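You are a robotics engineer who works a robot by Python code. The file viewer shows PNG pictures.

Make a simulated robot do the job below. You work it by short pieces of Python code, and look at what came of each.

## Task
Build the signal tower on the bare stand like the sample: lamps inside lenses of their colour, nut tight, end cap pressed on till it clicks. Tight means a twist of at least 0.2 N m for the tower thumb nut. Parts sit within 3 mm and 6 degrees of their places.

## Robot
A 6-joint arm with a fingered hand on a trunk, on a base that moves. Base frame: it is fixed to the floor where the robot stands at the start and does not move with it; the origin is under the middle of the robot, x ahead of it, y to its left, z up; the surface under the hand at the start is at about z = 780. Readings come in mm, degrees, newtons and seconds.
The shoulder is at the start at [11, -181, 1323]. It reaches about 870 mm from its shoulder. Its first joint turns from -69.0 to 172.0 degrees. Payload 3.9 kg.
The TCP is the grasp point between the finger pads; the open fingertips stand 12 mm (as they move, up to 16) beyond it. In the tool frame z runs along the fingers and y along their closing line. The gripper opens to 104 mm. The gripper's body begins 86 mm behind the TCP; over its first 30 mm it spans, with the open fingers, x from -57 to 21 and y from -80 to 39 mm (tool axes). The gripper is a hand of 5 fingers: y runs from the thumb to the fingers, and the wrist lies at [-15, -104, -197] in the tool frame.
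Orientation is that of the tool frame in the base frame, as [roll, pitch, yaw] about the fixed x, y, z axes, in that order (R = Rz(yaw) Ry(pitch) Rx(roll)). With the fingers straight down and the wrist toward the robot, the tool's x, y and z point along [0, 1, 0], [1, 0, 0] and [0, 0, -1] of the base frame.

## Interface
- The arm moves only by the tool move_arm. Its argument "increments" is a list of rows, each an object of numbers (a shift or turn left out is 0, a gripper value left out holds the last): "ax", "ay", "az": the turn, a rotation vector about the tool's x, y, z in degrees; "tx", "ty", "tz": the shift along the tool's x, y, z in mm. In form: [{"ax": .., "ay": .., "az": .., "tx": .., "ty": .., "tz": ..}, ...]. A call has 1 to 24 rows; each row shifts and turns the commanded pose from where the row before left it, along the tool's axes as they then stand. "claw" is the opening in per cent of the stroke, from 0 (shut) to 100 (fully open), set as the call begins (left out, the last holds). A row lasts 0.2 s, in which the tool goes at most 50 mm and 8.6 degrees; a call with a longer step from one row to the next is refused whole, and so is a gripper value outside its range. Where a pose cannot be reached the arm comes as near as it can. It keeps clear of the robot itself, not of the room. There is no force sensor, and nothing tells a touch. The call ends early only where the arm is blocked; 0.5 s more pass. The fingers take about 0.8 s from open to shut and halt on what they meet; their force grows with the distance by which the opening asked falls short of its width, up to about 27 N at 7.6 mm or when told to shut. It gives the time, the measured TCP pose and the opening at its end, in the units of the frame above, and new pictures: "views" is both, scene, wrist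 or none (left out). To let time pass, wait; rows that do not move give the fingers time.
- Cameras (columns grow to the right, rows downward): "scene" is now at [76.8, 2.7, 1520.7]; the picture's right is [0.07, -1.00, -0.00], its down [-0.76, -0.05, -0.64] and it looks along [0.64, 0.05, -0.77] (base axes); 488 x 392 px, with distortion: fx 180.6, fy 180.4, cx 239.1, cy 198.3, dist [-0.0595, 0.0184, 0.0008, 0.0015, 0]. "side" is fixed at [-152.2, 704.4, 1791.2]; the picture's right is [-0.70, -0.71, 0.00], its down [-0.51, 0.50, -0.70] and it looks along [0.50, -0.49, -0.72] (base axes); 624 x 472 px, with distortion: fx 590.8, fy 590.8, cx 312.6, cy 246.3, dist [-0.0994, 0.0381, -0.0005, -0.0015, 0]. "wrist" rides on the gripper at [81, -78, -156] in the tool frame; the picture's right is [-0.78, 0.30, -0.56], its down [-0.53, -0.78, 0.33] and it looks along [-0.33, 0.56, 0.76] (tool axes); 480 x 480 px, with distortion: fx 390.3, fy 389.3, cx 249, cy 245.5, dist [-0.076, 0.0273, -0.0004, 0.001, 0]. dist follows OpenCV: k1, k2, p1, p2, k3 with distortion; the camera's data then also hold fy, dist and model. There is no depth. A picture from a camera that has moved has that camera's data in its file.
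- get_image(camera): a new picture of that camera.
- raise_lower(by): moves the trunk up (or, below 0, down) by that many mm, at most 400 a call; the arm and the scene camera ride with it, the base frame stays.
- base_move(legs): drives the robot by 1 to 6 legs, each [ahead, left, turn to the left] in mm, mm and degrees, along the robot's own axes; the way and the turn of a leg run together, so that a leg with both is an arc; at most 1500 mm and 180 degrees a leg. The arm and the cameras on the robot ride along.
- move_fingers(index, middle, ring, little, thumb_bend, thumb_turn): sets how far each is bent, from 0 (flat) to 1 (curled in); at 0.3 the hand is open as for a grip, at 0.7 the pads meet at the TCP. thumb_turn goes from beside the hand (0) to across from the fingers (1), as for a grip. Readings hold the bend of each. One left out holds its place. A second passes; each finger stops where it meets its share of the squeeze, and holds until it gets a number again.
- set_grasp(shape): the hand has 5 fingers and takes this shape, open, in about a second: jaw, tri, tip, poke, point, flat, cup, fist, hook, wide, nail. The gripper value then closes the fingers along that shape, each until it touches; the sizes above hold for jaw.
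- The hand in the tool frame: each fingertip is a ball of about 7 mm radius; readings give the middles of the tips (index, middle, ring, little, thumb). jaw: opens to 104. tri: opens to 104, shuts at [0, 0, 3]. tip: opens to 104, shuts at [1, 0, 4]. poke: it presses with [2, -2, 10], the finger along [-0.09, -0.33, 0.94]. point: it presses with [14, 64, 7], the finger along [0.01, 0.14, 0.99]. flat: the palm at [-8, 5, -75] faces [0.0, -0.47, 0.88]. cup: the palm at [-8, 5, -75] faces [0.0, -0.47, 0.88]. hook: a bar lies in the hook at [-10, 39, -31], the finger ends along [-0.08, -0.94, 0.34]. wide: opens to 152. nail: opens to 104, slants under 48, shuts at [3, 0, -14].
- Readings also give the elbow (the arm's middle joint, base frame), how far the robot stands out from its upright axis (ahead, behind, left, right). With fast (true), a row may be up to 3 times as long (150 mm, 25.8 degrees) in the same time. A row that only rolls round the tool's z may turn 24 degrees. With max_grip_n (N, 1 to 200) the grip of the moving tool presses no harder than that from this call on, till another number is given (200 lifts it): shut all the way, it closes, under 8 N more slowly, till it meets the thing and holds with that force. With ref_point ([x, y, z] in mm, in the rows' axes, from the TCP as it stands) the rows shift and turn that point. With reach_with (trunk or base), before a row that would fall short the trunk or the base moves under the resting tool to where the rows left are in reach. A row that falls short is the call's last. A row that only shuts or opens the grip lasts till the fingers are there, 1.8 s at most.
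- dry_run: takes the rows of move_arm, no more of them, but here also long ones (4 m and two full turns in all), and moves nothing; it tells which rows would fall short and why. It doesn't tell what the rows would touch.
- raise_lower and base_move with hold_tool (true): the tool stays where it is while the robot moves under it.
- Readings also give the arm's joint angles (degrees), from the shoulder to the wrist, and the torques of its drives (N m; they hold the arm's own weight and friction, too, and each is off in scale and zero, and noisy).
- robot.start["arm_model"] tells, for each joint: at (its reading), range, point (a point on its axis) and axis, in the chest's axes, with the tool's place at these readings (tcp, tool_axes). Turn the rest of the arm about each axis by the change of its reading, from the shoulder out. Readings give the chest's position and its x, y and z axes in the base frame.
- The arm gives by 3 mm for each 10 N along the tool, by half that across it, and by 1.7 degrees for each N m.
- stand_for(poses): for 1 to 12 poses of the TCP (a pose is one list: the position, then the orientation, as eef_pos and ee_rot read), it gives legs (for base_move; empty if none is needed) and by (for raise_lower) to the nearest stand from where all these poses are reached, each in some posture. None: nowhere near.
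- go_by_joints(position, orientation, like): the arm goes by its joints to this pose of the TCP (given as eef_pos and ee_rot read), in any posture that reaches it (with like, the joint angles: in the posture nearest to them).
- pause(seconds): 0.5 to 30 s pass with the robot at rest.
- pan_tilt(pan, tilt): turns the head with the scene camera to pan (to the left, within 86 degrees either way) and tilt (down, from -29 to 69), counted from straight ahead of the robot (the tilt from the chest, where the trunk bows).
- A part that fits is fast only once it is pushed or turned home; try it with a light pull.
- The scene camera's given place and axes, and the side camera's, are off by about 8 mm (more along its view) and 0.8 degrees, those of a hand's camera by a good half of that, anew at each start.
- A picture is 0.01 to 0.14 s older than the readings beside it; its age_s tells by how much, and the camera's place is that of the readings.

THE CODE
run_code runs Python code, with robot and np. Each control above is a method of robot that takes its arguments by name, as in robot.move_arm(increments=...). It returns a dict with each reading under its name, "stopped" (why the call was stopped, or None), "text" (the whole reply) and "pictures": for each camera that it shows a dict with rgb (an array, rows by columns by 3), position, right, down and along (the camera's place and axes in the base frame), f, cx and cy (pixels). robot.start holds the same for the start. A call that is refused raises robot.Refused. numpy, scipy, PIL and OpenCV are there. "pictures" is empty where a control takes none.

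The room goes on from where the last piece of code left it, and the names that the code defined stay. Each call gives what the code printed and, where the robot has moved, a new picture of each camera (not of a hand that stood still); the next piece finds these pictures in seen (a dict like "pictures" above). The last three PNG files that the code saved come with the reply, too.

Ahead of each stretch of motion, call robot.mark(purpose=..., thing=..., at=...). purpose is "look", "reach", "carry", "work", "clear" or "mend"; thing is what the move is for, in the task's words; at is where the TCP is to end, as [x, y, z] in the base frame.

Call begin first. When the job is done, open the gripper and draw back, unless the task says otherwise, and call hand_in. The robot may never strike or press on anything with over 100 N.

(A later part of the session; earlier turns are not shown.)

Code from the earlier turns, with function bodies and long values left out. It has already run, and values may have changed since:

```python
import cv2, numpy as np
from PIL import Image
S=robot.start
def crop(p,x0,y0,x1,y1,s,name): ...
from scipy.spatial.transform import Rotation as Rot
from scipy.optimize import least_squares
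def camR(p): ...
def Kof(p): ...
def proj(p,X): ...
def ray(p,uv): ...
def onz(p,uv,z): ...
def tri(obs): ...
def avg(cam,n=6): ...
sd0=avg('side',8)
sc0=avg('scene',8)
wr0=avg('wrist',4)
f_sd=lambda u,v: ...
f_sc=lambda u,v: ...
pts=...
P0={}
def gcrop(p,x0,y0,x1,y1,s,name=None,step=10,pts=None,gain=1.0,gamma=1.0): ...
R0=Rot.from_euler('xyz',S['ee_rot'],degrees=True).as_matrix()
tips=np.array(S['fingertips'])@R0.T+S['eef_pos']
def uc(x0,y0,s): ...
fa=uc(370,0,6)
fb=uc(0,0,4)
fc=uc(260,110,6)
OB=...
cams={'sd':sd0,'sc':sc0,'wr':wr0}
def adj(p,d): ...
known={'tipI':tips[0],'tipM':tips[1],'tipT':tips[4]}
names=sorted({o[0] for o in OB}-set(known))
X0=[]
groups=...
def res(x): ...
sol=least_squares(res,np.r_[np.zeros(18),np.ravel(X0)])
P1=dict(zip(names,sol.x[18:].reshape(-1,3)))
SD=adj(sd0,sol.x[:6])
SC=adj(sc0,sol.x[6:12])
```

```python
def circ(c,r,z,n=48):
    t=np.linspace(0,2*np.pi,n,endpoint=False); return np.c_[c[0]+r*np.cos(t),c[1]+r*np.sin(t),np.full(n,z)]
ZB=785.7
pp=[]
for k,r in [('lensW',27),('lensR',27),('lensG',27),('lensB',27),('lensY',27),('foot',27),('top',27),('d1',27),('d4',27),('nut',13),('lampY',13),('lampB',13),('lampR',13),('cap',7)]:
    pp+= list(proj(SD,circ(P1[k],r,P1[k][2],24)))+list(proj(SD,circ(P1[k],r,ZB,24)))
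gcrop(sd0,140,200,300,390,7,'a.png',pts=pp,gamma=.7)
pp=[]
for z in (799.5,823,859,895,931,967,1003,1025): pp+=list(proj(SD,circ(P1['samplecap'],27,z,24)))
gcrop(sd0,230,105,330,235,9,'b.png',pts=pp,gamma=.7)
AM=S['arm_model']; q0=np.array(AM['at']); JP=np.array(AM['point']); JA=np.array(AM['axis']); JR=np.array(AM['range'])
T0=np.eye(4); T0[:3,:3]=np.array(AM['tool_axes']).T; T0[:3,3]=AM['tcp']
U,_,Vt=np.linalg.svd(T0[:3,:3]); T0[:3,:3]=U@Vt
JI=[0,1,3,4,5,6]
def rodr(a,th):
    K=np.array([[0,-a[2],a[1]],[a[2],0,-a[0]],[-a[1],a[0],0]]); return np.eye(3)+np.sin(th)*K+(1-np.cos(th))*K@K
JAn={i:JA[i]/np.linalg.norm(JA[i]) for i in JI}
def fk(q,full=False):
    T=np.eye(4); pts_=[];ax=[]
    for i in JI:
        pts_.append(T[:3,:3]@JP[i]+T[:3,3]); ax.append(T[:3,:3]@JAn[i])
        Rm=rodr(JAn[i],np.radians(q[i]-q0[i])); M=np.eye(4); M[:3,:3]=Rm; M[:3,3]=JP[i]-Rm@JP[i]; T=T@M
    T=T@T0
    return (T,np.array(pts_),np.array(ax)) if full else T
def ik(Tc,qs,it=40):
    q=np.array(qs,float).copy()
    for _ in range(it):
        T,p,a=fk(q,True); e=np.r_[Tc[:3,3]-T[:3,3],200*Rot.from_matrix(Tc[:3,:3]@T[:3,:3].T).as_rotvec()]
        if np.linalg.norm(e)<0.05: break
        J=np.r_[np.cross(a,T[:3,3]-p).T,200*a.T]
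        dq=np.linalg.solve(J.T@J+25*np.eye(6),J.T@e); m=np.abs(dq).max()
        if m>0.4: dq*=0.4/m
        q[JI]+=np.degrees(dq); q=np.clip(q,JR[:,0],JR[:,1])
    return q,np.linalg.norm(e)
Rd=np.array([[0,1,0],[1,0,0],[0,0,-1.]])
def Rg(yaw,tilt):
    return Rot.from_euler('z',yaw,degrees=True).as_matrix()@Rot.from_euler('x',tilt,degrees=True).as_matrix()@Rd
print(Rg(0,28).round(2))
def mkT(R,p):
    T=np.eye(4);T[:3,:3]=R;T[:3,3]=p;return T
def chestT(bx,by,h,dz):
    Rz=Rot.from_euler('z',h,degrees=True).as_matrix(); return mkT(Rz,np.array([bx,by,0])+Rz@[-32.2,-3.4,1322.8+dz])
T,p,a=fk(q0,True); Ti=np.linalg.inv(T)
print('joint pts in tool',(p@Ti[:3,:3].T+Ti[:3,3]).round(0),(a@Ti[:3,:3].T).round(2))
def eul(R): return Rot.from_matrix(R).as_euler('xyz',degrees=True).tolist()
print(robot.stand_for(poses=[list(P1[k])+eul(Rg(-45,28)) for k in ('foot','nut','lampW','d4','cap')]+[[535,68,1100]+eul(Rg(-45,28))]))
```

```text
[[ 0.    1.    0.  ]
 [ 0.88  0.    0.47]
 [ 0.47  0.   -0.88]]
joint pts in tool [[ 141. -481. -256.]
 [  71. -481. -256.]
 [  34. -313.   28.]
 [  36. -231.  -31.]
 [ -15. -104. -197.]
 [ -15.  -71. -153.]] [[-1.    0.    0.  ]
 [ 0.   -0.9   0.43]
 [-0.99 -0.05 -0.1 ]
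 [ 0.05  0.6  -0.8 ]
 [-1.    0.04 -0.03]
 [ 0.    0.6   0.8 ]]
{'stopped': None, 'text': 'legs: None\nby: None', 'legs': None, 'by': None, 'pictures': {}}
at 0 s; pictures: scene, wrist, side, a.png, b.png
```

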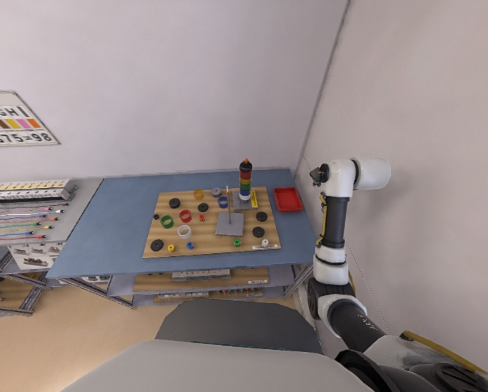

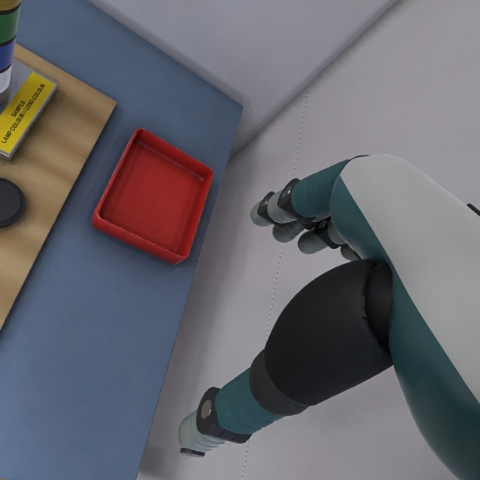

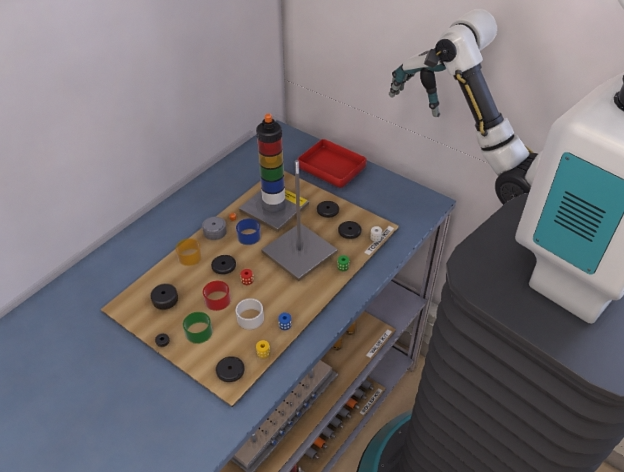

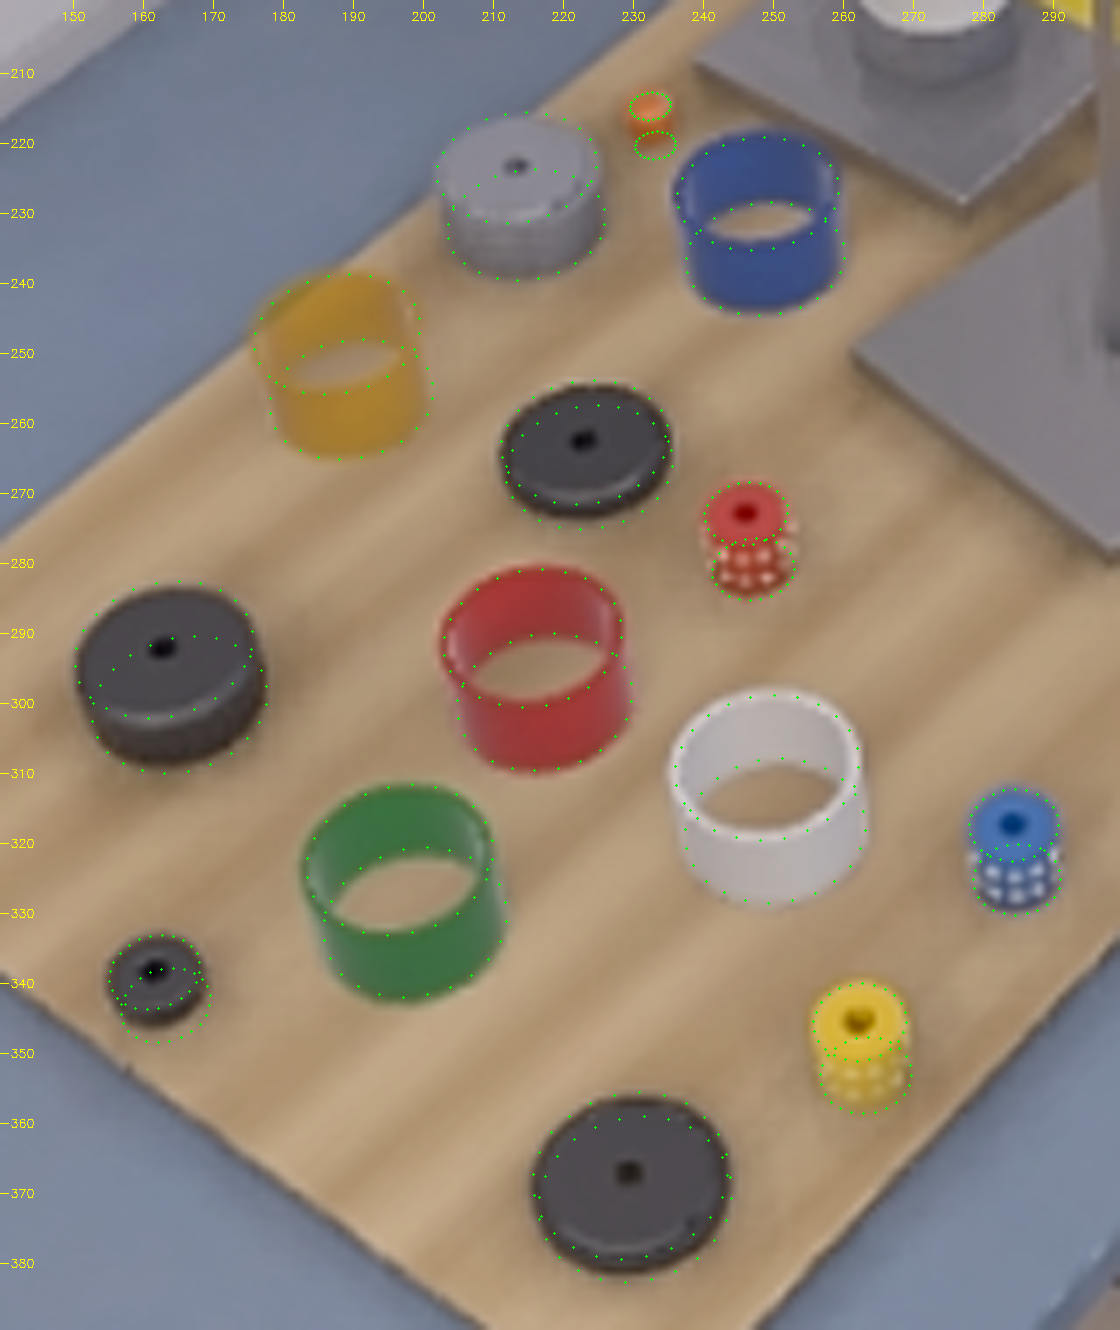

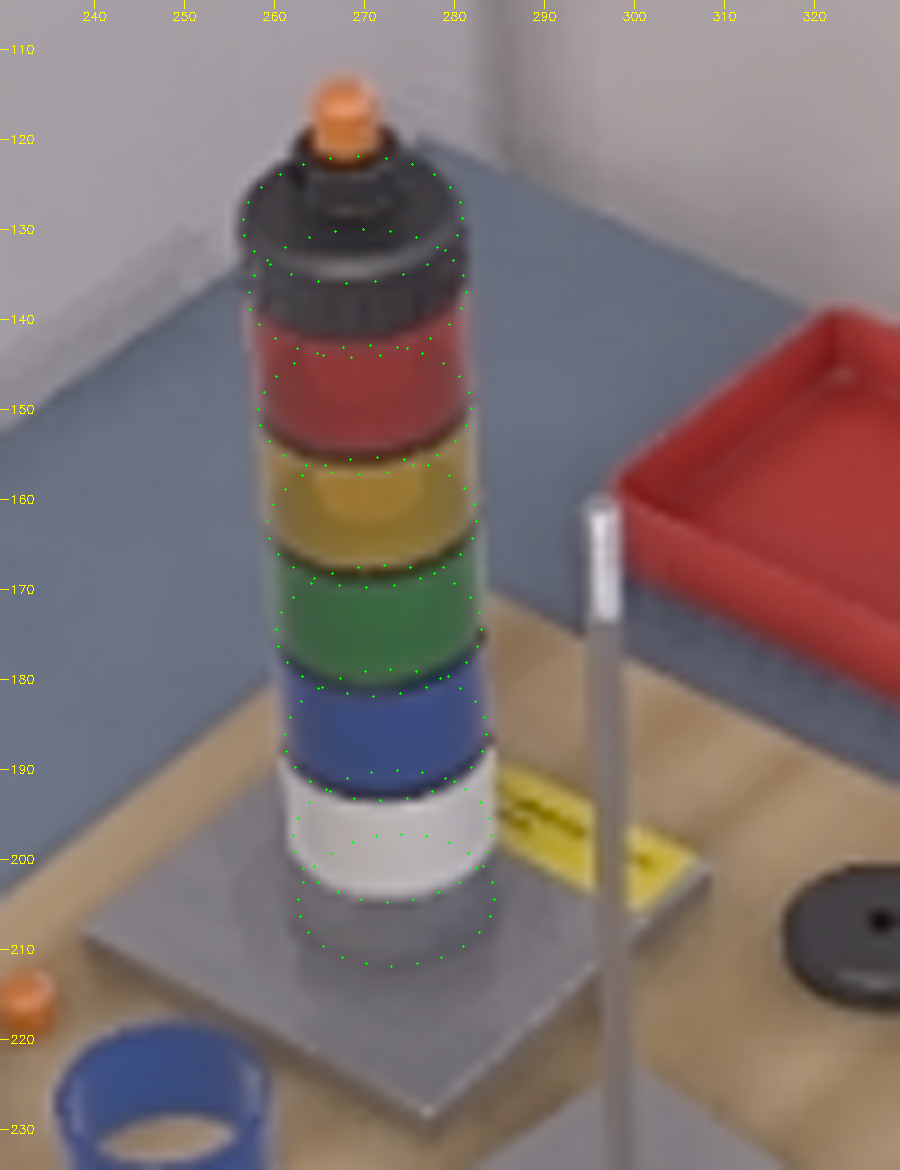

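```python
import time
ROD=np.array([534.9,68.5]); SAMP=np.array([689.4,7.2])
def segpts(a,b,r,step=20):
    n=max(2,int(np.linalg.norm(np.array(b)-a)/step)+1); return np.c_[np.linspace(a,b,n),np.full(n,r)]
# hand spheres in tool frame (x,y,z,r)
HS=np.vstack([segpts([-15,-104,-197],[-15,-50,-125],36),
 segpts([0,-45,-115],[0,15,-80],22),segpts([-35,-45,-115],[-35,15,-80],22),
 [[81,-78,-156,26],[50,-85,-165,22]],
 segpts([8,25,-75],[8,58,-40],12,12),segpts([8,58,-40],[6,52,3],9,10),
 segpts([-45,25,-75],[-45,55,-45],12,12),segpts([-45,55,-45],[-43,52,-19],9,10),
 segpts([-28,58,-40],[-28,55,0],9,10),
 segpts([0,-35,-90],[0,-52,-45],15,12),segpts([0,-52,-45],[0,-50,2],9,10)])
def armsph(q,Tch):
    T,p,a=fk(q,True)
    w=p[4]; fa_=p[3]+a[3]*np.dot(w-p[3],a[3]); el=p[3]+a[3]*np.dot(p[2]-p[3],a[3])
    A=np.vstack([segpts(p[1],p[2],55,40),segpts(el,fa_,45,30),segpts(fa_+(fa_-w)*0.5,w+(w-fa_)*0.4,46,25)])
    H=HS.copy(); H[:,:3]=HS[:,:3]@T[:3,:3].T+T[:3,3]
    for M in (A,H): M[:,:3]=M[:,:3]@Tch[:3,:3].T+Tch[:3,3]
    return A,H
def dcyl(Sp,c,r,ztop):
    dr=np.hypot(Sp[:,0]-c[0],Sp[:,1]-c[1])-r; dz=Sp[:,2]-ztop
    d=np.where((dr>0)&(dz>0),np.hypot(dr,dz),np.maximum(dr,dz)); return (d-Sp[:,3]).min()
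qn=np.array([50,10,0,60,10,-60,0.])
def evalpose(Tch,p,yaw,tilt,qs=qn,rodr_=28):
    q,e=ik(np.linalg.inv(Tch)@mkT(Rg(yaw,tilt),p),qs,25)
    if e>1: return None
    A,H=armsph(q,Tch); AH=np.vstack([A,H])
    mar=min((q-JR[:,0])[[0,1,4,5,6]].min(),(JR[:,1]-q)[JI].min(),q[3]-15)
    return q,mar,dcyl(AH,ROD,rodr_,1056),dcyl(AH,SAMP,29,1062),A[:,2].min()-45-790
PARTS=['foot','lampW','lensW','d2','d3','lampB','lensB','d1','d4','lampG','lensG','lampY','lensY','lampR','lensR','top','nut','cap']
edge_n=np.array([0.989,0.147]); edge_d=np.dot(edge_n,[389,-349])
t=time.time(); out=[]
for by in (100,200,300):
  for h in (8,30,50):
    for dz in (-100,-200,-300):
        bx=(edge_d-320-edge_n[1]*by)/edge_n[0]; Tch=chestT(bx,by,h,dz); row=[]
        for k,z in [('foot',805),('cap',800),('lampW',805),('d2',795),('nut',800),('d4',795),('lampG',805),('rodbase',820),('rodbase',1100)]:
            best=(-99,0)
            for yaw in range(-105,46,15):
                r=evalpose(Tch,[*P1[k][:2],z],yaw,28)
                if r is None: continue
                sc=min(r[1],99 if k=='rodbase' else r[2],r[3])
                if sc>best[0]: best=(round(sc),yaw)
            row.append(best)
        print(round(bx),by,h,dz,min(r[0] for r in row),row)
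print(time.time()-t)
```

```text
-1 100 8 -100 -99 [(-99, 0), (-16, -45), (38, 30), (43, 15), (-99, 0), (-99, 0), (18, 0), (25, 30), (3, -15)]
-1 100 8 -200 -99 [(3, -45), (-16, -60), (29, 45), (38, 0), (-99, 0), (-99, 0), (15, 15), (20, 15), (-99, 0)]
-1 100 8 -300 -99 [(1, -45), (-10, -75), (25, 45), (25, 0), (-99, 0), (-99, 0), (7, 30), (11, 0), (-99, 0)]
-1 100 30 -100 -99 [(21, -60), (-10, -75), (22, -75), (49, 15), (11, 45), (-99, 0), (17, -30), (44, 45), (28, 45)]
-1 100 30 -200 -99 [(20, -60), (3, -90), (8, -75), (42, 30), (9, 45), (-99, 0), (7, -45), (33, 45), (15, 30)]
-1 100 30 -300 -99 [(20, -60), (4, -105), (-99, 0), (35, 45), (8, 45), (-99, 0), (0, -60), (28, 45), (-99, 0)]
-1 100 50 -100 -99 [(35, -60), (7, -105), (6, -75), (8, -75), (31, 45), (20, 45), (16, -60), (22, -45), (-99, 0)]
-1 100 50 -200 -99 [(24, -60), (7, -105), (-99, 0), (-99, 0), (32, 45), (19, 45), (1, -60), (6, -45), (-99, 0)]
-1 100 50 -300 -99 [(12, -60), (1, -90), (-99, 0), (-99, 0), (26, 30), (9, 45), (-99, 0), (-99, 0), (-99, 0)]
-16 200 8 -100 -99 [(-2, -45), (-16, -60), (47, 30), (52, 0), (-99, 0), (-99, 0), (25, -30), (38, 15), (7, 15)]
-16 200 8 -200 -99 [(11, -45), (-10, -75), (41, 30), (46, -15), (-99, 0), (-99, 0), (15, 15), (30, 0), (-99, 0)]
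-16 200 8 -300 -99 [(10, -45), (-10, -75), (36, 30), (34, -15), (-99, 0), (-99, 0), (12, 15), (16, 15), (-99, 0)]
-16 200 30 -100 -99 [(30, -60), (3, -90), (21, -75), (49, 15), (20, 45), (12, 45), (25, -75), (47, 45), (-99, 0)]
-16 200 30 -200 -99 [(31, -60), (7, -105), (-99, 0), (35, 45), (19, 45), (9, 45), (10, -75), (41, 45), (24, 45)]
-16 200 30 -300 -99 [(26, -60), (7, -105), (-99, 0), (35, 45), (19, 45), (2, 45), (-99, 0), (5, -45), (5, 15)]
-16 200 50 -100 -99 [(36, -60), (7, -105), (-99, 0), (-99, 0), (44, 45), (25, 45), (14, -75), (12, -75), (-99, 0)]
-16 200 50 -200 -99 [(19, -60), (6, -105), (-99, 0), (-99, 0), (39, 30), (12, 45), (-99, 0), (-99, 0), (-99, 0)]
-16 200 50 -300 -99 [(6, -75), (0, -90), (-99, 0), (-99, 0), (26, 45), (4, 45), (-99, 0), (-99, 0), (-99, 0)]
-31 300 8 -100 -16 [(3, -45), (-16, -60), (58, 15), (55, -30), (9, 45), (5, 45), (31, -60), (50, 0), (18, 0)]
-31 300 8 -200 -10 [(18, -60), (-10, -75), (52, 15), (53, -30), (7, 45), (1, 45), (22, 0), (40, 0), (3, 15)]
-31 300 8 -300 -99 [(18, -60), (3, -90), (38, 30), (41, -15), (6, 45), (-99, 0), (9, 30), (28, 0), (-99, 0)]
-31 300 30 -100 -99 [(38, -60), (3, -90), (6, 45), (32, 15), (32, 45), (31, 45), (22, -75), (47, 45), (-99, 0)]
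-31 300 30 -200 -99 [(38, -60), (7, -105), (-99, 0), (31, 30), (29, 30), (18, 45), (-99, 0), (20, 45), (32, 45)]
-31 300 30 -300 -99 [(26, -60), (7, -105), (-99, 0), (34, 30), (20, 15), (11, 45), (-99, 0), (-99, 0), (2, 30)]
-31 300 50 -100 -99 [(36, -60), (7, -105), (-99, 0), (-99, 0), (50, 45), (20, 45), (-99, 0), (-99, 0), (-99, 0)]
-31 300 50 -200 -99 [(22, -75), (7, -105), (-99, 0), (-99, 0), (38, 45), (7, -30), (-99, 0), (-99, 0), (-99, 0)]
-31 300 50 -300 -99 [(12, -75), (-2, -90), (-99, 0), (-99, 0), (31, 45), (2, -30), (-99, 0), (-99, 0), (-99, 0)]
17.718311071395874
at 0 s; pictures: none, as the robot has not moved
```

```python
def scan(Tch,p,tilt,yaws,rodr_=28,ignore_rod=False):
    out={}; 
    for y0 in (0,-60):
      r0=None
      for qs in (qn,[70,0,0,50,-60,-60,0],[60,10,0,60,60,-80,-30]):
        r0=evalpose(Tch,p,y0,tilt,np.array(qs,float),rodr_)
        if r0: break
      if r0: break
    for seq in ([y for y in yaws if y>=y0],[y for y in yaws if y<y0][::-1]):
        qs=r0[0] if r0 else qn
        for y in seq:
            r=evalpose(Tch,p,y,tilt,qs,rodr_)
            if r: qs=r[0]; out[y]=r
    return out
t=time.time()
for by in (330,400,470):
  for h in (0,10,20):
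    for dz in (-40,-100,-160):
        bx=(edge_d-315-edge_n[1]*by)/edge_n[0]; Tch=chestT(bx,by,h,dz); row=[]
        for k,z,tl in [('foot',805,28),('lensB',805,28),('cap',800,0),('lampW',805,28),('d2',795,28),('nut',800,0),('d4',795,28),('lampY',805,28),('lampG',805,28),('rodbase',820,28),('rodbase',1100,28)]:
            o=scan(Tch,[*P1[k][:2],z],tl,list(range(-105,76,15)),28 if k!='foot' else 4); best=(-99,0)
            for yaw,r in o.items():
                sc=min(r[1],99 if k=='rodbase' else r[2],r[3])
                if sc>best[0]: best=(round(sc),yaw)
            row.append(best)
        print(round(bx),by,h,dz,min(r[0] for r in row),' '.join('%d/%d'%r for r in row))
print(time.time()-t)
```

```text
-30 330 0 -40 -99 -99/0 -7/-60 -99/0 63/-15 27/-30 -99/0 6/75 14/60 42/-30 42/15 19/0
-30 330 0 -100 -99 -99/0 -65/0 -99/0 56/0 44/-30 -99/0 4/75 12/45 34/-30 42/0 12/0
-30 330 0 -160 -99 2/-45 12/-90 -99/0 54/0 50/-30 -99/0 2/60 7/45 29/-15 40/-15 6/0
-30 330 10 -40 -99 -99/0 11/-75 -99/0 58/0 42/-30 9/75 15/75 25/45 39/-60 54/0 34/0
-30 330 10 -100 -99 14/-45 14/-90 -99/0 59/15 55/-30 8/75 14/60 22/30 34/-75 51/0 27/0
-30 330 10 -160 -6 26/-45 14/-90 -6/-15 47/15 60/-30 7/75 10/45 20/30 26/-15 44/0 16/0
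-30 330 20 -40 -99 14/-45 14/-90 -99/0 36/30 51/-30 18/75 26/60 37/45 38/-75 54/0 48/30
-30 330 20 -100 14 34/-45 14/-90 15/-15 33/30 60/-30 17/75 24/45 28/45 27/-75 46/15 39/30
-30 330 20 -160 14 36/-45 14/-90 20/-15 36/45 59/-15 17/75 20/45 21/60 17/-75 46/15 24/30
-41 400 0 -40 -99 -99/0 -7/-60 -99/0 60/-45 2/-75 6/60 15/60 24/45 46/-45 45/0 25/-15
-41 400 0 -100 -99 -99/0 11/-75 -99/0 60/-15 18/-45 6/75 13/45 24/30 41/-30 47/-15 18/-15
-41 400 0 -160 -99 -99/0 14/-90 -99/0 60/-15 34/-30 5/75 11/45 19/15 34/-75 45/-15 10/-15
-41 400 10 -40 -99 -99/0 11/-75 -99/0 55/-15 20/-45 16/75 25/45 36/30 46/-75 58/-15 42/0
-41 400 10 -100 -99 -7/-45 -64/0 -99/0 52/0 36/-30 15/75 24/45 30/30 38/-30 57/0 36/-15
-41 400 10 -160 -99 24/-45 14/-90 -99/0 45/15 48/-30 15/75 22/30 22/45 27/-75 54/0 23/-15
-41 400 20 -40 -99 -6/-45 14/-90 -99/0 30/0 35/-45 26/75 37/45 39/45 22/0 59/0 39/30
-41 400 20 -100 -99 29/-45 14/-90 -99/0 31/15 47/-30 26/75 34/45 32/60 30/-75 53/0 30/30
-41 400 20 -160 14 37/-60 14/-90 18/-15 30/30 58/-30 24/60 26/45 30/60 18/-90 46/15 16/30
-51 470 0 -40 -99 -99/0 -99/0 -99/0 52/-60 -99/0 12/60 24/45 35/30 54/-45 6/0 30/-15
-51 470 0 -100 -99 -99/0 -2/-75 -99/0 63/-60 -99/0 13/75 23/30 34/15 48/-45 53/-15 22/-15
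-51 470 0 -160 -99 -99/0 11/-75 -99/0 60/-30 3/-45 13/75 19/15 27/15 43/-30 51/-30 15/-15
-51 470 10 -40 -99 -99/0 -1/-75 -99/0 57/-75 -99/0 23/75 35/30 43/30 53/-75 60/-30 48/-15
-51 470 10 -100 -99 -99/0 12/-90 -99/0 51/-30 9/-45 23/75 36/30 34/30 42/-60 63/-15 41/-15
-51 470 10 -160 -99 4/-45 14/-90 -99/0 48/-15 18/-45 21/60 28/30 31/45 22/0 58/-15 27/-15
-51 470 20 -40 -99 -99/0 12/-90 -99/0 31/-45 0/-75 34/75 45/45 45/45 22/0 58/-15 22/30
-51 470 20 -100 -99 14/-45 14/-90 -99/0 11/0 20/-45 34/60 36/45 39/60 24/-90 58/0 14/30
-51 470 20 -160 -99 32/-45 14/-90 -99/0 13/0 31/-45 29/45 28/60 17/30 15/-105 48/0 19/15
28.77148675918579
at 0 s; pictures: none, as the robot has not moved
```

```python
e_t=np.array([-edge_n[1],edge_n[0]]); c0=np.array([389,-349.])
pp=[];pq=[]
for z in (778,560,340,0):
    L=[[*(c0+e_t*s),z] for s in np.arange(0,1300,15)]
    pp+=list(proj(SD,L)); pq+=list(proj(SC,L))
pp+=list(proj(SD,circ([3.9,-0.8],284,250,90)))
gcrop(sd0,200,180,624,472,3,'a.png',pts=pp,gamma=.7,step=20)
gcrop(sc0,0,160,340,392,4,'b.png',pts=pq,gamma=.7,step=20)
Tch=chestT(-35,360,20,-130)
for k,z,tl in [('foot',805,28),('lampW',805,28),('lensW',805,28),('d3',795,28),('lampB',805,28),('lensB',805,28),('d2',795,28),('lampG',805,28),('lensG',805,28),('d1',795,28),('lampY',805,28),('lensY',805,28),('d4',795,28),('lampR',805,28),('lensR',805,28),('top',805,28),('nut',800,0),('cap',800,0),('rodbase',820,28),('rodbase',1100,28),('rodbase',1040,0)]:
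    o=scan(Tch,[*P1[k][:2],z],tl,list(range(-105,106,15)),28 if k not in('foot','lampW') else 4)
    print(k,z,' '.join('%d:%d/%d/%d'%(y,r[1],r[2],r[3]) for y,r in sorted(o.items())))
```

```text
foot 805 0:3/0/0
lampW 805 -105:17/83/174 30:31/127/166 45:23/120/154
lensW 805 -105:6/128/269 -90:5/121/259 -75:6/114/253 -60:9/111/245 -45:15/97/241 -30:23/89/229 -15:24/91/220 0:25/91/218 15:28/58/221 30:35/20/185 45:36/-13/150 60:23/-28/120 75:11/-10/103 90:0/23/101
d3 795 -90:2/13/135 0:18/92/114 15:42/79/106 30:31/66/102
lampB 805 -105:4/136/297 -90:3/126/285 -75:4/119/276 -60:9/111/270 -45:17/107/262 -30:14/97/259 -15:13/86/245 0:14/84/237 15:18/87/237 30:22/73/233 45:29/36/197 60:35/0/162 75:18/-29/135 90:3/-27/120
lensB 805 -105:29/11/29 -90:35/13/22 -75:38/10/14 -60:43/-8/12 -45:48/-43/2 -30:53/-55/-10 -15:58/-61/-7 0:51/-63/-8 15:33/-42/-12
d2 795 -105:30/-50/27 -90:39/-13/47 -75:50/20/67 -60:60/31/87 -45:57/42/96 -30:58/60/83 -15:52/80/69 0:31/100/57
lampG 805 -105:8/35/200 -90:18/55/212 -75:22/73/198 45:38/4/133 60:30/-9/136 75:11/-12/112
lensG 805 -105:1/210/317 -90:0/203/310 -75:0/198/302 -60:1/185/298 -45:4/178/286 -30:9/179/277 -15:16/167/275 0:23/128/275 15:30/93/236 30:34/68/201 45:29/60/174 60:21/71/158 75:13/97/158 90:10/129/171
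d1 795 -105:21/73/135 -90:22/59/128 -75:25/53/121 -60:28/56/117 -45:33/55/104 -30:39/23/97 -15:45/-15/98 0:49/-52/98 15:49/-48/67 30:41/-22/32
lampY 805 -30:1/166/319 -15:13/160/308 0:12/162/303 15:14/151/305 30:18/111/276 45:24/76/240 60:26/50/211 75:13/41/191 90:0/54/185
lensY 805 -90:2/131/148 -75:24/132/139 -60:26/133/128 -45:30/91/125 -30:34/53/128 -15:38/25/107 0:38/17/70 15:16/30/38
d4 795 0:8/220/349 15:18/180/340 30:25/143/301 45:26/115/268 60:19/101/243 75:9/104/231 90:0/123/233
lampR 805 -105:15/47/166 -90:20/42/157 -75:23/34/151 -60:27/22/143 -45:34/20/140 -30:38/22/126 -15:39/19/119 0:42/0/119 15:48/-31/120 30:43/-55/91 45:31/-54/55 60:19/-36/23 75:5/-8/7
lensR 805 -105:11/127/229 -90:11/123/222 -75:12/112/214 -60:15/102/210 -45:19/100/199 -30:26/103/189 -15:33/80/187 0:40/41/190 15:45/5/157 30:39/-16/121 45:30/-8/91 60:21/19/72 75:16/52/70
top 805 -90:9/210/270 -75:10/200/266 -60:12/197/254 -45:14/201/245 -30:18/168/244 -15:23/130/239 0:28/99/201 15:32/82/166 30:35/83/140 45:4/97/128
nut 800 -75:2/266/354 -60:1/260/351 -45:1/260/343 -30:1/266/341 -15:2/277/345 0:3/268/355 15:6/240/357 30:10/214/329 45:14/193/303 60:18/179/280 75:20/173/264 90:22/178/255 105:17/190/254
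cap 800 -30:11/38/19 -15:19/19/20 0:19/10/13 15:7/-10/-5
rodbase 820 -105:12/-9/123 -90:20/-9/110 -75:28/-9/97 -60:35/-9/86 -45:34/-9/78 -30:36/-9/71 -15:39/-9/66 0:44/-9/58 15:54/-9/46 30:48/-9/43 45:29/-9/46 60:13/-9/33
rodbase 1100 -60:3/35/93 30:29/35/67 45:7/35/72
rodbase 1040 -15:14/12/70 60:14/13/85
at 0 s; pictures: a.png, b.png
```

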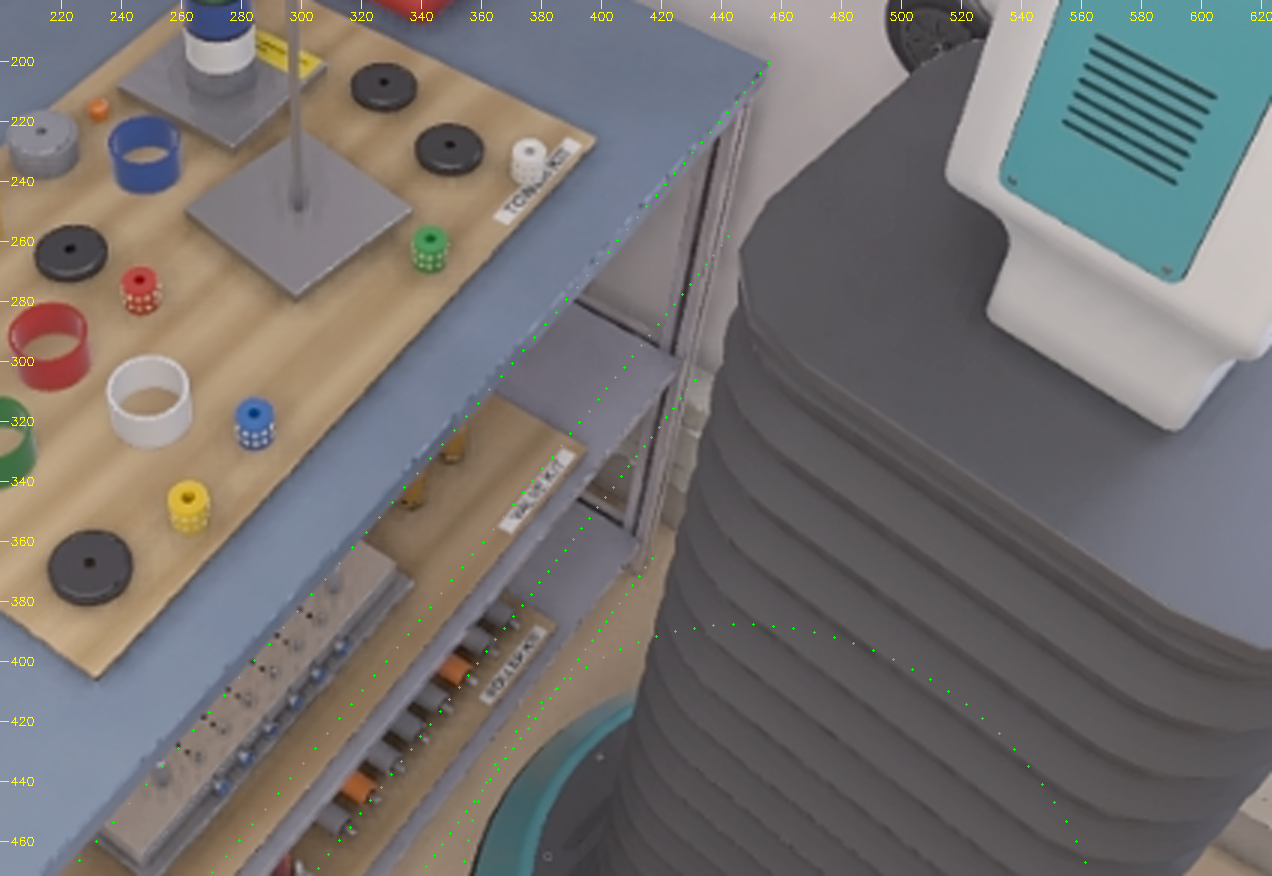

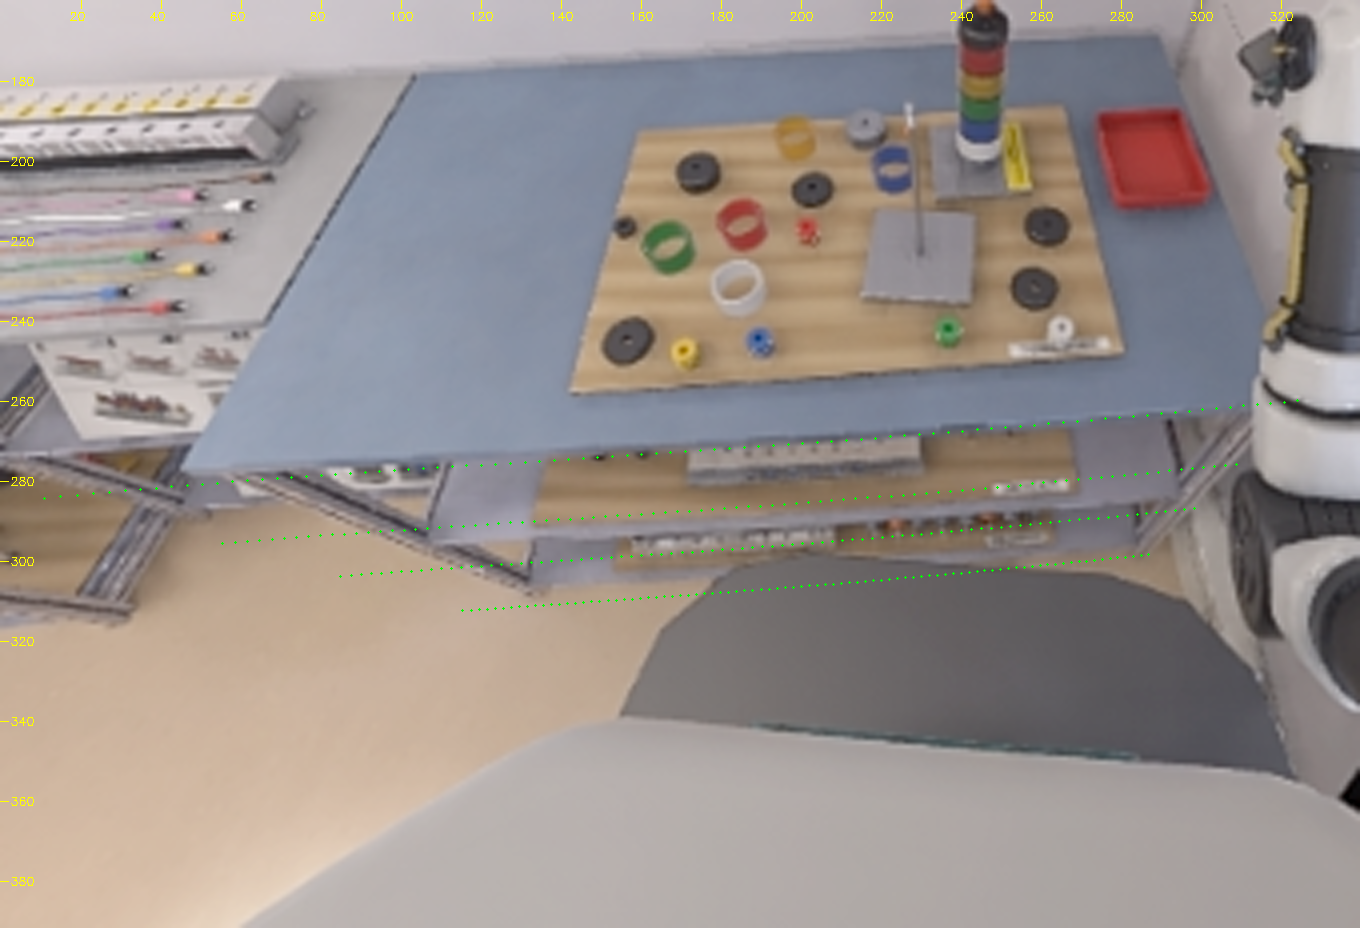

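```python
def ik(Tc,qs,it=60):
    q=np.array(qs,float).copy()
    for _ in range(it):
        T,p,a=fk(q,True); e=np.r_[Tc[:3,3]-T[:3,3],200*Rot.from_matrix(Tc[:3,:3]@T[:3,:3].T).as_rotvec()]
        if np.linalg.norm(e)<0.05: break
        J=np.r_[np.cross(a,T[:3,3]-p).T,200*a.T]
        dq=np.linalg.solve(J.T@J+9*np.eye(6),J.T@e); m=np.abs(dq).max()
        if m>0.3: dq*=0.3/m
        q[JI]+=np.degrees(dq); q[3]=max(q[3],12)
    return q,np.linalg.norm(e)
def evalpose(Tch,p,yaw,tilt,qs=qn,rodr_=28):
    q,e=ik(np.linalg.inv(Tch)@mkT(Rg(yaw,tilt),p),qs,40)
    if e>1: return None
    A,H=armsph(q,Tch); AH=np.vstack([A,H])
    mar=min((q-JR[:,0])[[0,1,4,5,6]].min(),(JR[:,1]-q)[JI].min(),q[3]-20)
    return q,mar,dcyl(AH,ROD,rodr_,1056),dcyl(AH,SAMP,29,1062),A[:,2].min()-45-790
Tch=chestT(-35,360,20,-130)
for k,z,tl in [('foot',805,28),('lampW',805,28),('rodbase',1095,28),('rodbase',1050,0)]:
    print(k,z)
    for y in range(-105,106,15):
        r=evalpose(Tch,[*P1[k][:2],z],y,tl)
        if r: print('  ',y,r[0].round(0),np.round(r[1:]))
```

```text
foot 805
   -75 [ 46.  10.   0.  38. -34. -62. 109.] [18. 92. 46. 76.]
   -60 [ 40.  13.   0.  49. -22. -57.  91.] [29. 50. 38. 87.]
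   -45 [ 38.  17.   0.  54.  -7. -52.  71.] [34. 12. 40. 99.]
   -30 [ 38.  21.   0.  55.  11. -50.  49.] [ 35. -12.  40. 107.]
   -15 [ 42.  25.   0.  49.  30. -50.  24.] [ 29.  -6.  28. 130.]
   0 [ 60.  27.   0.  19.  48. -49. -11.] [ -1. -25.  -0. 123.]
lampW 805
   -105 [-25.  58.   0. 109.  10. -94. 155.] [ 17.  60. 174.  77.]
   15 [-48.  95.   0.  61. 181. -47. -65.] [-17. 112. 170. 120.]
   30 [-12.  76.   0.  57. 133. -67. -51.] [ 31. 103. 166. 120.]
   45 [ 16.  65.   0.  42. 106. -91. -60.] [ 22.  97. 154. 120.]
rodbase 1095
   -105 [  46.   20.    0.   98.  -40. -129.   90.] [-14.  32. 128. 150.]
   -90 [  41.   26.    0.  108.  -26. -128.   85.] [-13.  32. 115. 143.]
   -75 [  35.   36.    0.  117.   -5. -126.   86.] [-11.  32. 102. 148.]
   -60 [  21.   63.    0.  126.   32. -110.  105.] [  5.  32.  92. 225.]
   30 [ 30.  76.   0.  89. 105. -85.   5.] [ 30.  32.  64. 301.]
   45 [  48.   62.    0.   77.   96. -107.   -8.] [  8.  32.  70. 263.]
   60 [  61.   52.    0.   63.   87. -123.  -22.] [ -8.  32.  82. 269.]
   75 [  74.   44.    0.   47.   72. -135.  -41.] [-20.  32.  92. 299.]
rodbase 1050
   -105 [  54.   21.    0.   76.  -35. -137.   81.] [-22.  13. 124. 179.]
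   -90 [  50.   22.    0.   85.  -32. -134.   69.] [-19.  13. 109. 164.]
   -75 [  46.   24.    0.   93.  -26. -130.   60.] [-15.  13.  95. 153.]
   -60 [  42.   28.    0.  101.  -15. -128.   52.] [-13.  13.  83. 146.]
   -45 [  37.   34.    0.  108.   -1. -125.   49.] [-10.  13.  75. 147.]
   -30 [  31.   44.    0.  115.   19. -118.   49.] [ -3.  13.  71. 164.]
   -15 [  22.   61.    0.  119.   42. -103.   51.] [ 12.  13.  71. 218.]
   45 [  7.  94.   0. 104. 104. -59. -13.] [ 40.  12.  73. 359.]
   60 [ 28.  72.   0.  97.  95. -87. -28.] [ 28.  13.  87. 279.]
   75 [  39.   63.    0.   89.   93. -103.  -42.] [ 12.  13. 103. 251.]
   90 [  48.   56.    0.   80.   90. -117.  -56.] [ -2.  13. 108. 242.]
   105 [  55.   49.    0.   72.   85. -130.  -70.] [-15.  13. 102. 244.]
at 0 s; pictures: none, as the robot has not moved
```

```python
def evalpose(Tch,p,yaw,tilt,qs=qn,rodr_=28):
    q,e=ik(np.linalg.inv(Tch)@mkT(Rg(yaw,tilt),p),qs,30)
    if e>1: return None
    A,H=armsph(q,Tch); AH=np.vstack([A,H])
    mar=min((q-JR[:,0])[[0,1,4,5,6]].min(),(JR[:,1]-q)[JI].min(),q[3]-20,80-q[1],-q[5]-10)
    return q,mar,dcyl(AH,ROD,rodr_,1056),dcyl(AH,SAMP,29,1062),A[:,2].min()-45-790
t=time.time()
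for by in (300,360,420):
  for h in (8,14,20):
    for dz in (0,-70,-140,-210):
        bx=(edge_d-312-edge_n[1]*by)/edge_n[0]; Tch=chestT(bx,by,h,dz); row=[]
        for k,z,tl,ys in [('foot',805,28,(-75,-60,-45)),('lensB',805,28,(-90,-75)),('lensY',805,28,(-60,-45,-30)),('cap',800,0,(-30,-15,0)),('lampW',805,28,(-60,-30,0,30)),('d2',795,28,(-45,-15)),('nut',800,0,(15,45,75)),('d4',795,28,(0,30,60)),('lampG',805,28,(-75,-45,-15))]:
            best=(-99,0)
            for yaw in ys:
                r=evalpose(Tch,[*P1[k][:2],z],yaw,tl,rodr_=28 if k!='foot' else 4)
                if r is None: continue
                sc=min(r[1],r[2]+10,r[3]+10)
                if sc>best[0]: best=(round(sc),yaw)
            row.append(best)
        best=(-99,0)
        for yaw in (-45,-30,-15,0,15,30):
            rs=[evalpose(Tch,[*ROD,z],yaw,28) for z in (820,1095)]
            if all(rs):
                sc=min(r[1] for r in rs)
                if sc>best[0]: best=(round(sc),yaw)
        row.append(best)
        ok=[y for y in range(-90,91,15) if (lambda r:r and r[1]>3)(evalpose(Tch,[*ROD,1045],y,0))]
        print(round(bx),by,h,dz,' '.join('%d/%d'%r for r in row),ok)
print(time.time()-t)
```

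```text
-23 300 8 0 -99/0 -5/-75 -99/0 -99/0 34/-60 22/-45 1/45 10/60 34/-45 32/0 [-75, -60, -45, -30, -15, 0, 15, 30, 45, 60, 75]
-23 300 8 -70 -99/0 19/-75 6/-30 -99/0 41/-60 39/-15 4/75 8/60 34/-15 23/0 [-45, -30, -15, 0, 15, 30, 45, 60]
-23 300 8 -140 20/-45 18/-75 15/-30 -99/0 29/-60 47/-45 2/75 6/60 25/-75 13/0 []
-23 300 8 -210 21/-45 18/-75 14/-30 14/0 12/30 44/-45 1/75 1/60 20/-75 3/0 []
-23 300 14 0 -99/0 11/-75 -99/0 -99/0 33/-60 27/-15 5/75 16/60 34/-45 28/30 [-60, -45, -30, -15, 0, 15, 30, 45, 60, 75, 90]
-23 300 14 -70 11/-45 21/-75 21/-30 -99/0 33/-60 34/-45 9/75 14/60 32/-75 25/30 [-15, 0, 15, 30, 45, 60, 75]
-23 300 14 -140 27/-45 22/-90 21/-30 14/0 6/30 38/-45 7/75 12/60 24/-75 22/-15 [15, 30, 45, 60]
-23 300 14 -210 28/-45 22/-90 21/-30 25/-15 -99/0 30/-45 6/75 3/60 15/-75 12/0 []
-23 300 20 0 -99/0 21/-75 3/-30 -99/0 32/-60 24/-15 15/75 21/60 36/-75 15/-45 [-45, -30, -15, 0, 15, 30, 45, 60, 75, 90]
-23 300 20 -70 24/-45 24/-90 27/-30 8/0 17/-60 30/-45 14/75 21/60 32/-75 12/-45 [-15, 0, 15, 45, 60, 75, 90]
-23 300 20 -140 34/-45 24/-90 27/-30 26/-15 -99/0 25/-45 13/75 15/60 20/-75 6/30 [0, 15, 30, 45, 60, 75]
-23 300 20 -210 35/-45 22/-90 28/-30 30/-15 -99/0 -99/0 13/75 9/30 11/-75 13/30 [15, 30, 45, 60]
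-32 360 8 0 -99/0 -99/0 -99/0 -99/0 32/0 17/-45 6/45 18/60 35/-75 33/-15 [-75, -60, -45, -30, -15, 0, 15, 30, 45, 60, 75]
-32 360 8 -70 -99/0 21/-75 7/-30 -99/0 35/-60 31/-45 9/75 17/60 37/-75 30/-15 [-45, -30, -15, 0, 15, 30, 45, 60]
-32 360 8 -140 16/-45 22/-90 21/-30 -99/0 25/30 42/-45 8/75 10/30 29/-75 20/0 [0, 15, 30, 45]
-32 360 8 -210 27/-45 22/-90 21/-30 -3/-15 17/30 38/-45 7/75 7/30 19/-75 8/0 []
-32 360 14 0 -99/0 9/-75 -99/0 -99/0 26/-60 18/-45 16/75 24/60 41/-75 23/-45 [-60, -45, -30, -15, 0, 15, 30, 45, 60, 75, 90]
-32 360 14 -70 6/-45 21/-75 22/-30 -99/0 22/-60 29/-45 15/75 21/60 37/-75 22/30 [-30, -15, 0, 15, 30, 45, 60, 75]
-32 360 14 -140 28/-45 24/-90 28/-30 0/-15 13/30 33/-45 14/75 18/30 25/-75 15/15 [0, 15, 30, 45, 60]
-32 360 14 -210 34/-45 24/-90 28/-30 19/0 0/30 24/-45 13/75 14/30 15/-75 17/-15 [30, 45]
-32 360 20 0 -99/0 20/-75 4/-30 -99/0 23/-60 15/-45 21/75 30/60 45/-75 1/30 [-45, -30, -15, 60, 75, 90]
-32 360 20 -70 21/-45 24/-90 32/-30 -99/0 16/30 26/-15 21/75 26/30 33/-75 -3/30 [-30, -15, 60, 75, 90]
-32 360 20 -140 37/-45 24/-90 35/-30 19/-15 0/30 19/-45 21/75 23/30 21/-75 3/30 [-15, 60, 75]
-32 360 20 -210 42/-45 24/-90 36/-30 29/-15 -99/0 -2/-15 16/75 16/30 -99/0 10/30 [0, 45, 60]
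-41 420 8 0 -99/0 -99/0 -99/0 -99/0 22/-60 -99/0 12/45 26/60 44/-75 32/-45 [-90, -75, -60, -45, -30, -15, 0, 15, 30, 45, 60, 75]
-41 420 8 -70 -99/0 18/-75 0/-45 -99/0 30/-60 24/-45 16/75 24/30 44/-75 26/-30 [-60, -45, -30, -15, 0, 15, 30, 45, 60]
-41 420 8 -140 6/-45 23/-90 26/-30 -99/0 13/0 35/-45 15/75 24/30 32/-75 25/-15 [-15, 0, 15, 30, 45]
-41 420 8 -210 24/-45 24/-90 28/-30 -99/0 -1/0 35/-45 14/75 15/30 23/-75 12/-15 [15, 30]
-41 420 14 0 -99/0 0/-75 -99/0 -99/0 18/-60 -99/0 22/75 30/30 46/-75 13/15 [-75, -60, -45, -30, -15, 0, 15, 30, 45, 60, 75]
-41 420 14 -70 -99/0 21/-75 19/-30 -99/0 17/-60 25/-45 22/75 31/30 40/-75 18/30 [-45, -30, -15, 0, 15, 30, 45, 60, 75]
-41 420 14 -140 22/-45 24/-90 34/-30 -99/0 -2/0 30/-45 22/75 27/30 28/-75 14/15 [-15, 0, 15, 30, 45, 60]
-41 420 14 -210 34/-45 24/-90 35/-30 0/-15 14/30 23/-15 15/45 19/30 -99/0 10/0 [0, 15, 30, 45]
-41 420 20 0 -99/0 14/-75 -99/0 -99/0 13/-60 11/-45 28/75 37/30 42/-75 -99/0 [-60, -45, -30, 60, 75, 90]
-41 420 20 -70 13/-45 24/-90 30/-30 -99/0 8/0 20/-45 28/75 33/30 33/-75 2/30 [-45, 75]
-41 420 20 -140 32/-45 24/-90 42/-30 0/-15 -99/0 20/-15 24/75 24/60 -99/0 7/30 [-30, 60, 75]
-41 420 20 -210 43/-45 24/-90 43/-30 20/-15 2/30 9/-15 22/45 20/60 -99/0 3/30 [-15, 45, 60]
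9.372977018356323
at 0 s; pictures: none, as the robot has not moved
```

```python
from scipy.spatial.transform import Slerp
ST={'r':S,'cp':np.array(S['eef_pos'],float),'cR':R0.copy()}
LOG=[]
def Rof(r): return Rot.from_euler('xyz',r['ee_rot'],degrees=True).as_matrix()
def chest(r):
    U,_,Vt=np.linalg.svd(np.array(r['chest axes']).T); return mkT(U@Vt,r['chest position'])
def yt(R):
    x=R[:,0]; y=R[:,1]; return round(float(np.degrees(np.arctan2(y[1],y[0]))),2),round(float(np.degrees(np.arcsin(x[2]))),2),round(float(np.degrees(np.arcsin(y[2]))),2)
def show(r):
    print('t',r['time_s'],'stop',r['stopped'],'pos',r['eef_pos'],'ytr',yt(Rof(r)),'err',(np.array(r['eef_pos'])-ST['cp']).round(1),'w',r['grip_width'],'q',r['joint angles'],'ch',r['chest position'])
def upd(r,sync=False):
    ST['r']=r
    if sync: ST['cp']=np.array(r['eef_pos'],float); ST['cR']=Rof(r)
    LOG.append({k:v for k,v in r.items() if k not in('pictures','text')}); show(r); return r
def plan(wps,vmax=45,wmax=8.0,blend=30,vend=None,ease=True):
    # wps: list of (pos,R[,speed]) ; returns poses, one per row; corners rounded
    Ps=[ST['cp']]+[np.array(w[0],float) for w in wps]; Rs=[ST['cR']]+[w[1] for w in wps]
    vs=[(w[2] if len(w)>2 else vmax) for w in wps]
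    dp=[];dq=[];dv=[]
    for i in range(len(wps)):
        rv=Rot.from_matrix(Rs[i+1]@Rs[i].T).as_rotvec(); L=np.linalg.norm(Ps[i+1]-Ps[i]); A=np.degrees(np.linalg.norm(rv))
        n=max(2,int(max(L,A*5)))
        for s in np.arange(0 if i==0 else 1,n+1)/n:
            dp.append(Ps[i]+s*(Ps[i+1]-Ps[i])); dq.append(Rot.from_matrix(Rot.from_rotvec(rv*s).as_matrix()@Rs[i]).as_quat()); dv.append(vs[i])
    dp=np.array(dp);dq=np.array(dq);dv=np.array(dv,float)
    for i in range(1,len(dq)):
        if dq[i]@dq[i-1]<0: dq[i]*=-1
    N=len(dp)
    if blend>0 and len(wps)>1:
        p2=dp.copy();q2=dq.copy()
        for i in range(N):
            w=min(int(blend),i,N-1-i); p2[i]=dp[i-w:i+w+1].mean(0); q2[i]=dq[i-w:i+w+1].mean(0)
        dp=p2;dq=q2/np.linalg.norm(q2,axis=1,keepdims=True)
    RR=Rot.from_quat(dq); ds=np.linalg.norm(np.diff(dp,axis=0),axis=1); da=np.degrees((RR[1:]*RR[:-1].inv()).magnitude())
    dt=np.maximum(ds/dv[1:],da/wmax)+1e-9
    if ease:
        de=np.maximum(ds,da*5)+1e-9; s=np.cumsum(de)-de/2; v=de/dt; acc=22
        v=np.minimum(v,np.sqrt(2*acc*np.minimum(s,s[-1]+de[-1]/2-s))+3)
        for i in range(len(v)-2,-1,-1): v[i]=min(v[i],np.sqrt(v[i+1]**2+2*acc*de[i]))
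        for i in range(1,len(v)): v[i]=min(v[i],np.sqrt(v[i-1]**2+2*acc*de[i]))
        dt=de/v
    tt=np.r_[0,np.cumsum(dt)]; n=max(1,int(np.ceil(tt[-1]))); ts=np.linspace(0,tt[-1],n+1)[1:]
    P=np.stack([np.interp(ts,tt,dp[:,j]) for j in range(3)],1); Rr=Slerp(tt,RR)(np.clip(ts,0,tt[-1])).as_matrix()
    return list(zip(P,Rr))
def rows_of(poses,p=None,R=None):
    p=ST['cp'] if p is None else p; R=ST['cR'] if R is None else R; rows=[]
    for P,Rn in poses:
        t=R.T@(P-p); a=np.degrees(Rot.from_matrix(R.T@Rn).as_rotvec())
        rows.append(dict(tx=float(t[0]),ty=float(t[1]),tz=float(t[2]),ax=float(a[0]),ay=float(a[1]),az=float(a[2]))); p,R=P,Rn
    return rows
TOW={'top':799.5}
def check(poses,Tch=None,verbose=False):
    Tch=chest(ST['r']) if Tch is None else Tch; q=np.array(ST['r']['joint angles']); out=[]
    for P,Rn in poses:
        q,e=ik(np.linalg.inv(Tch)@mkT(Rn,P),q); A,H=armsph(q,Tch); AH=np.vstack([A,H])
        mar=min((q-JR[:,0])[[0,1,4,5,6]].min(),(JR[:,1]-q)[JI].min(),q[3]-10)
        out.append([e,mar,dcyl(AH,ROD,4,1056),dcyl(AH,ROD,28,TOW['top']),dcyl(AH,SAMP,29,1062),(A[:,2]-A[:,3]).min()])
        if verbose: print(P.round(),yt(Rn),q.round(),np.round(out[-1]))
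    out=np.array(out); print('rows',len(poses),'ikerr %.1f'%out[:,0].max(),'margin/rod/tower/sample/armz',out[:,1:].min(0).round(),'qend',q.round()); return out
def run(poses,claw=None,views=None,**kw):
    for i in range(0,len(poses),24):
        ch=poses[i:i+24]; rows=rows_of(ch)
        a=dict(increments=rows,**kw)
        if claw is not None: a['claw']=claw
        if views and i+24>=len(poses): a['views']=views
        r=robot.move_arm(**a); ST['cp']=np.array(ch[-1][0]); ST['cR']=ch[-1][1]; upd(r)
        if r['stopped']: print(r['text']); raise RuntimeError('stopped')
    return r
pl=plan([([600,-200,1135],Rg(-74,28))]); check(pl,verbose=True)
print(robot.dry_run(increments=rows_of(pl))['text'])
```

```text
[ 497. -252. 1068.] (-2.8, 1.04, 0.58) [  26.    6.    0.  117.    5. -105.    5.] [  0.  10. 284. 385. 251. 977.]
[ 506. -248. 1074.] (-8.93, 3.18, 1.88) [  27.    3.    0.  116.   -0. -104.    9.] [  0.  11. 278. 388. 250. 979.]
[ 516. -243. 1081.] (-15.88, 5.73, 3.06) [  28.    0.    0.  114.   -6. -102.   14.] [  0.  13. 273. 382. 248. 982.]
[ 526. -237. 1087.] (-22.88, 8.41, 3.93) [  29.   -3.    0.  112.  -11. -100.   20.] [  0.  15. 270. 377. 246. 986.]
[ 537. -232. 1094.] (-29.93, 11.18, 4.45) [ 30.  -5.   0. 110. -17. -98.  25.] [  0.  17. 260. 373. 244. 990.]
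[ 547. -227. 1100.] (-36.99, 13.99, 4.64) [ 32.  -8.   0. 108. -22. -97.  32.] [  0.  15. 249. 370. 238. 996.]
[ 557. -222. 1107.] (-44.06, 16.8, 4.47) [ 33. -10.   0. 105. -27. -95.  38.] [   0.   13.  238.  364.  222. 1002.]
[ 567. -217. 1113.] (-51.1, 19.59, 3.97) [ 35. -12.   0. 102. -32. -94.  45.] [   0.   11.  227.  360.  207. 1009.]
[ 577. -212. 1120.] (-58.11, 22.3, 3.12) [ 36. -14.   0.  99. -37. -93.  53.] [   0.    9.  217.  357.  193. 1017.]
[ 587. -207. 1127.] (-65.07, 24.89, 1.96) [ 38. -16.   0.  95. -41. -93.  61.] [   0.    7.  207.  356.  180. 1025.]
[ 596. -202. 1132.] (-71.19, 27.06, 0.67) [ 40. -17.   0.  91. -44. -93.  69.] [   0.    6.  200.  355.  170. 1034.]
[ 600. -200. 1135.] (-74.0, 28.0, -0.0) [ 41. -17.   0.  90. -46. -93.  72.] [   0.    6.  197.  356.  166. 1038.]
rows 12 ikerr 0.0 margin/rod/tower/sample/armz [  6. 197. 355. 166. 977.] qend [ 41. -17.   0.  90. -46. -93.  72.]
would fall short: row 10, 11, 12 (row 10: the arm would meet the robot's body; short by 4.0 mm and 2.0 degrees; another posture of the arm reaches the last pose; with reach_with the robot looks for a place from which the rows are in reach)
fingertips at the last pose, as now bent (base frame): [[621.0, -254.0, 1137.0], [608.0, -259.0, 1128.0], [591.0, -263.0, 1123.0], [570.0, -267.0, 1133.0], [584.0, -143.0, 1135.0]]
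at 0 s; pictures: scene, wrist, side
```

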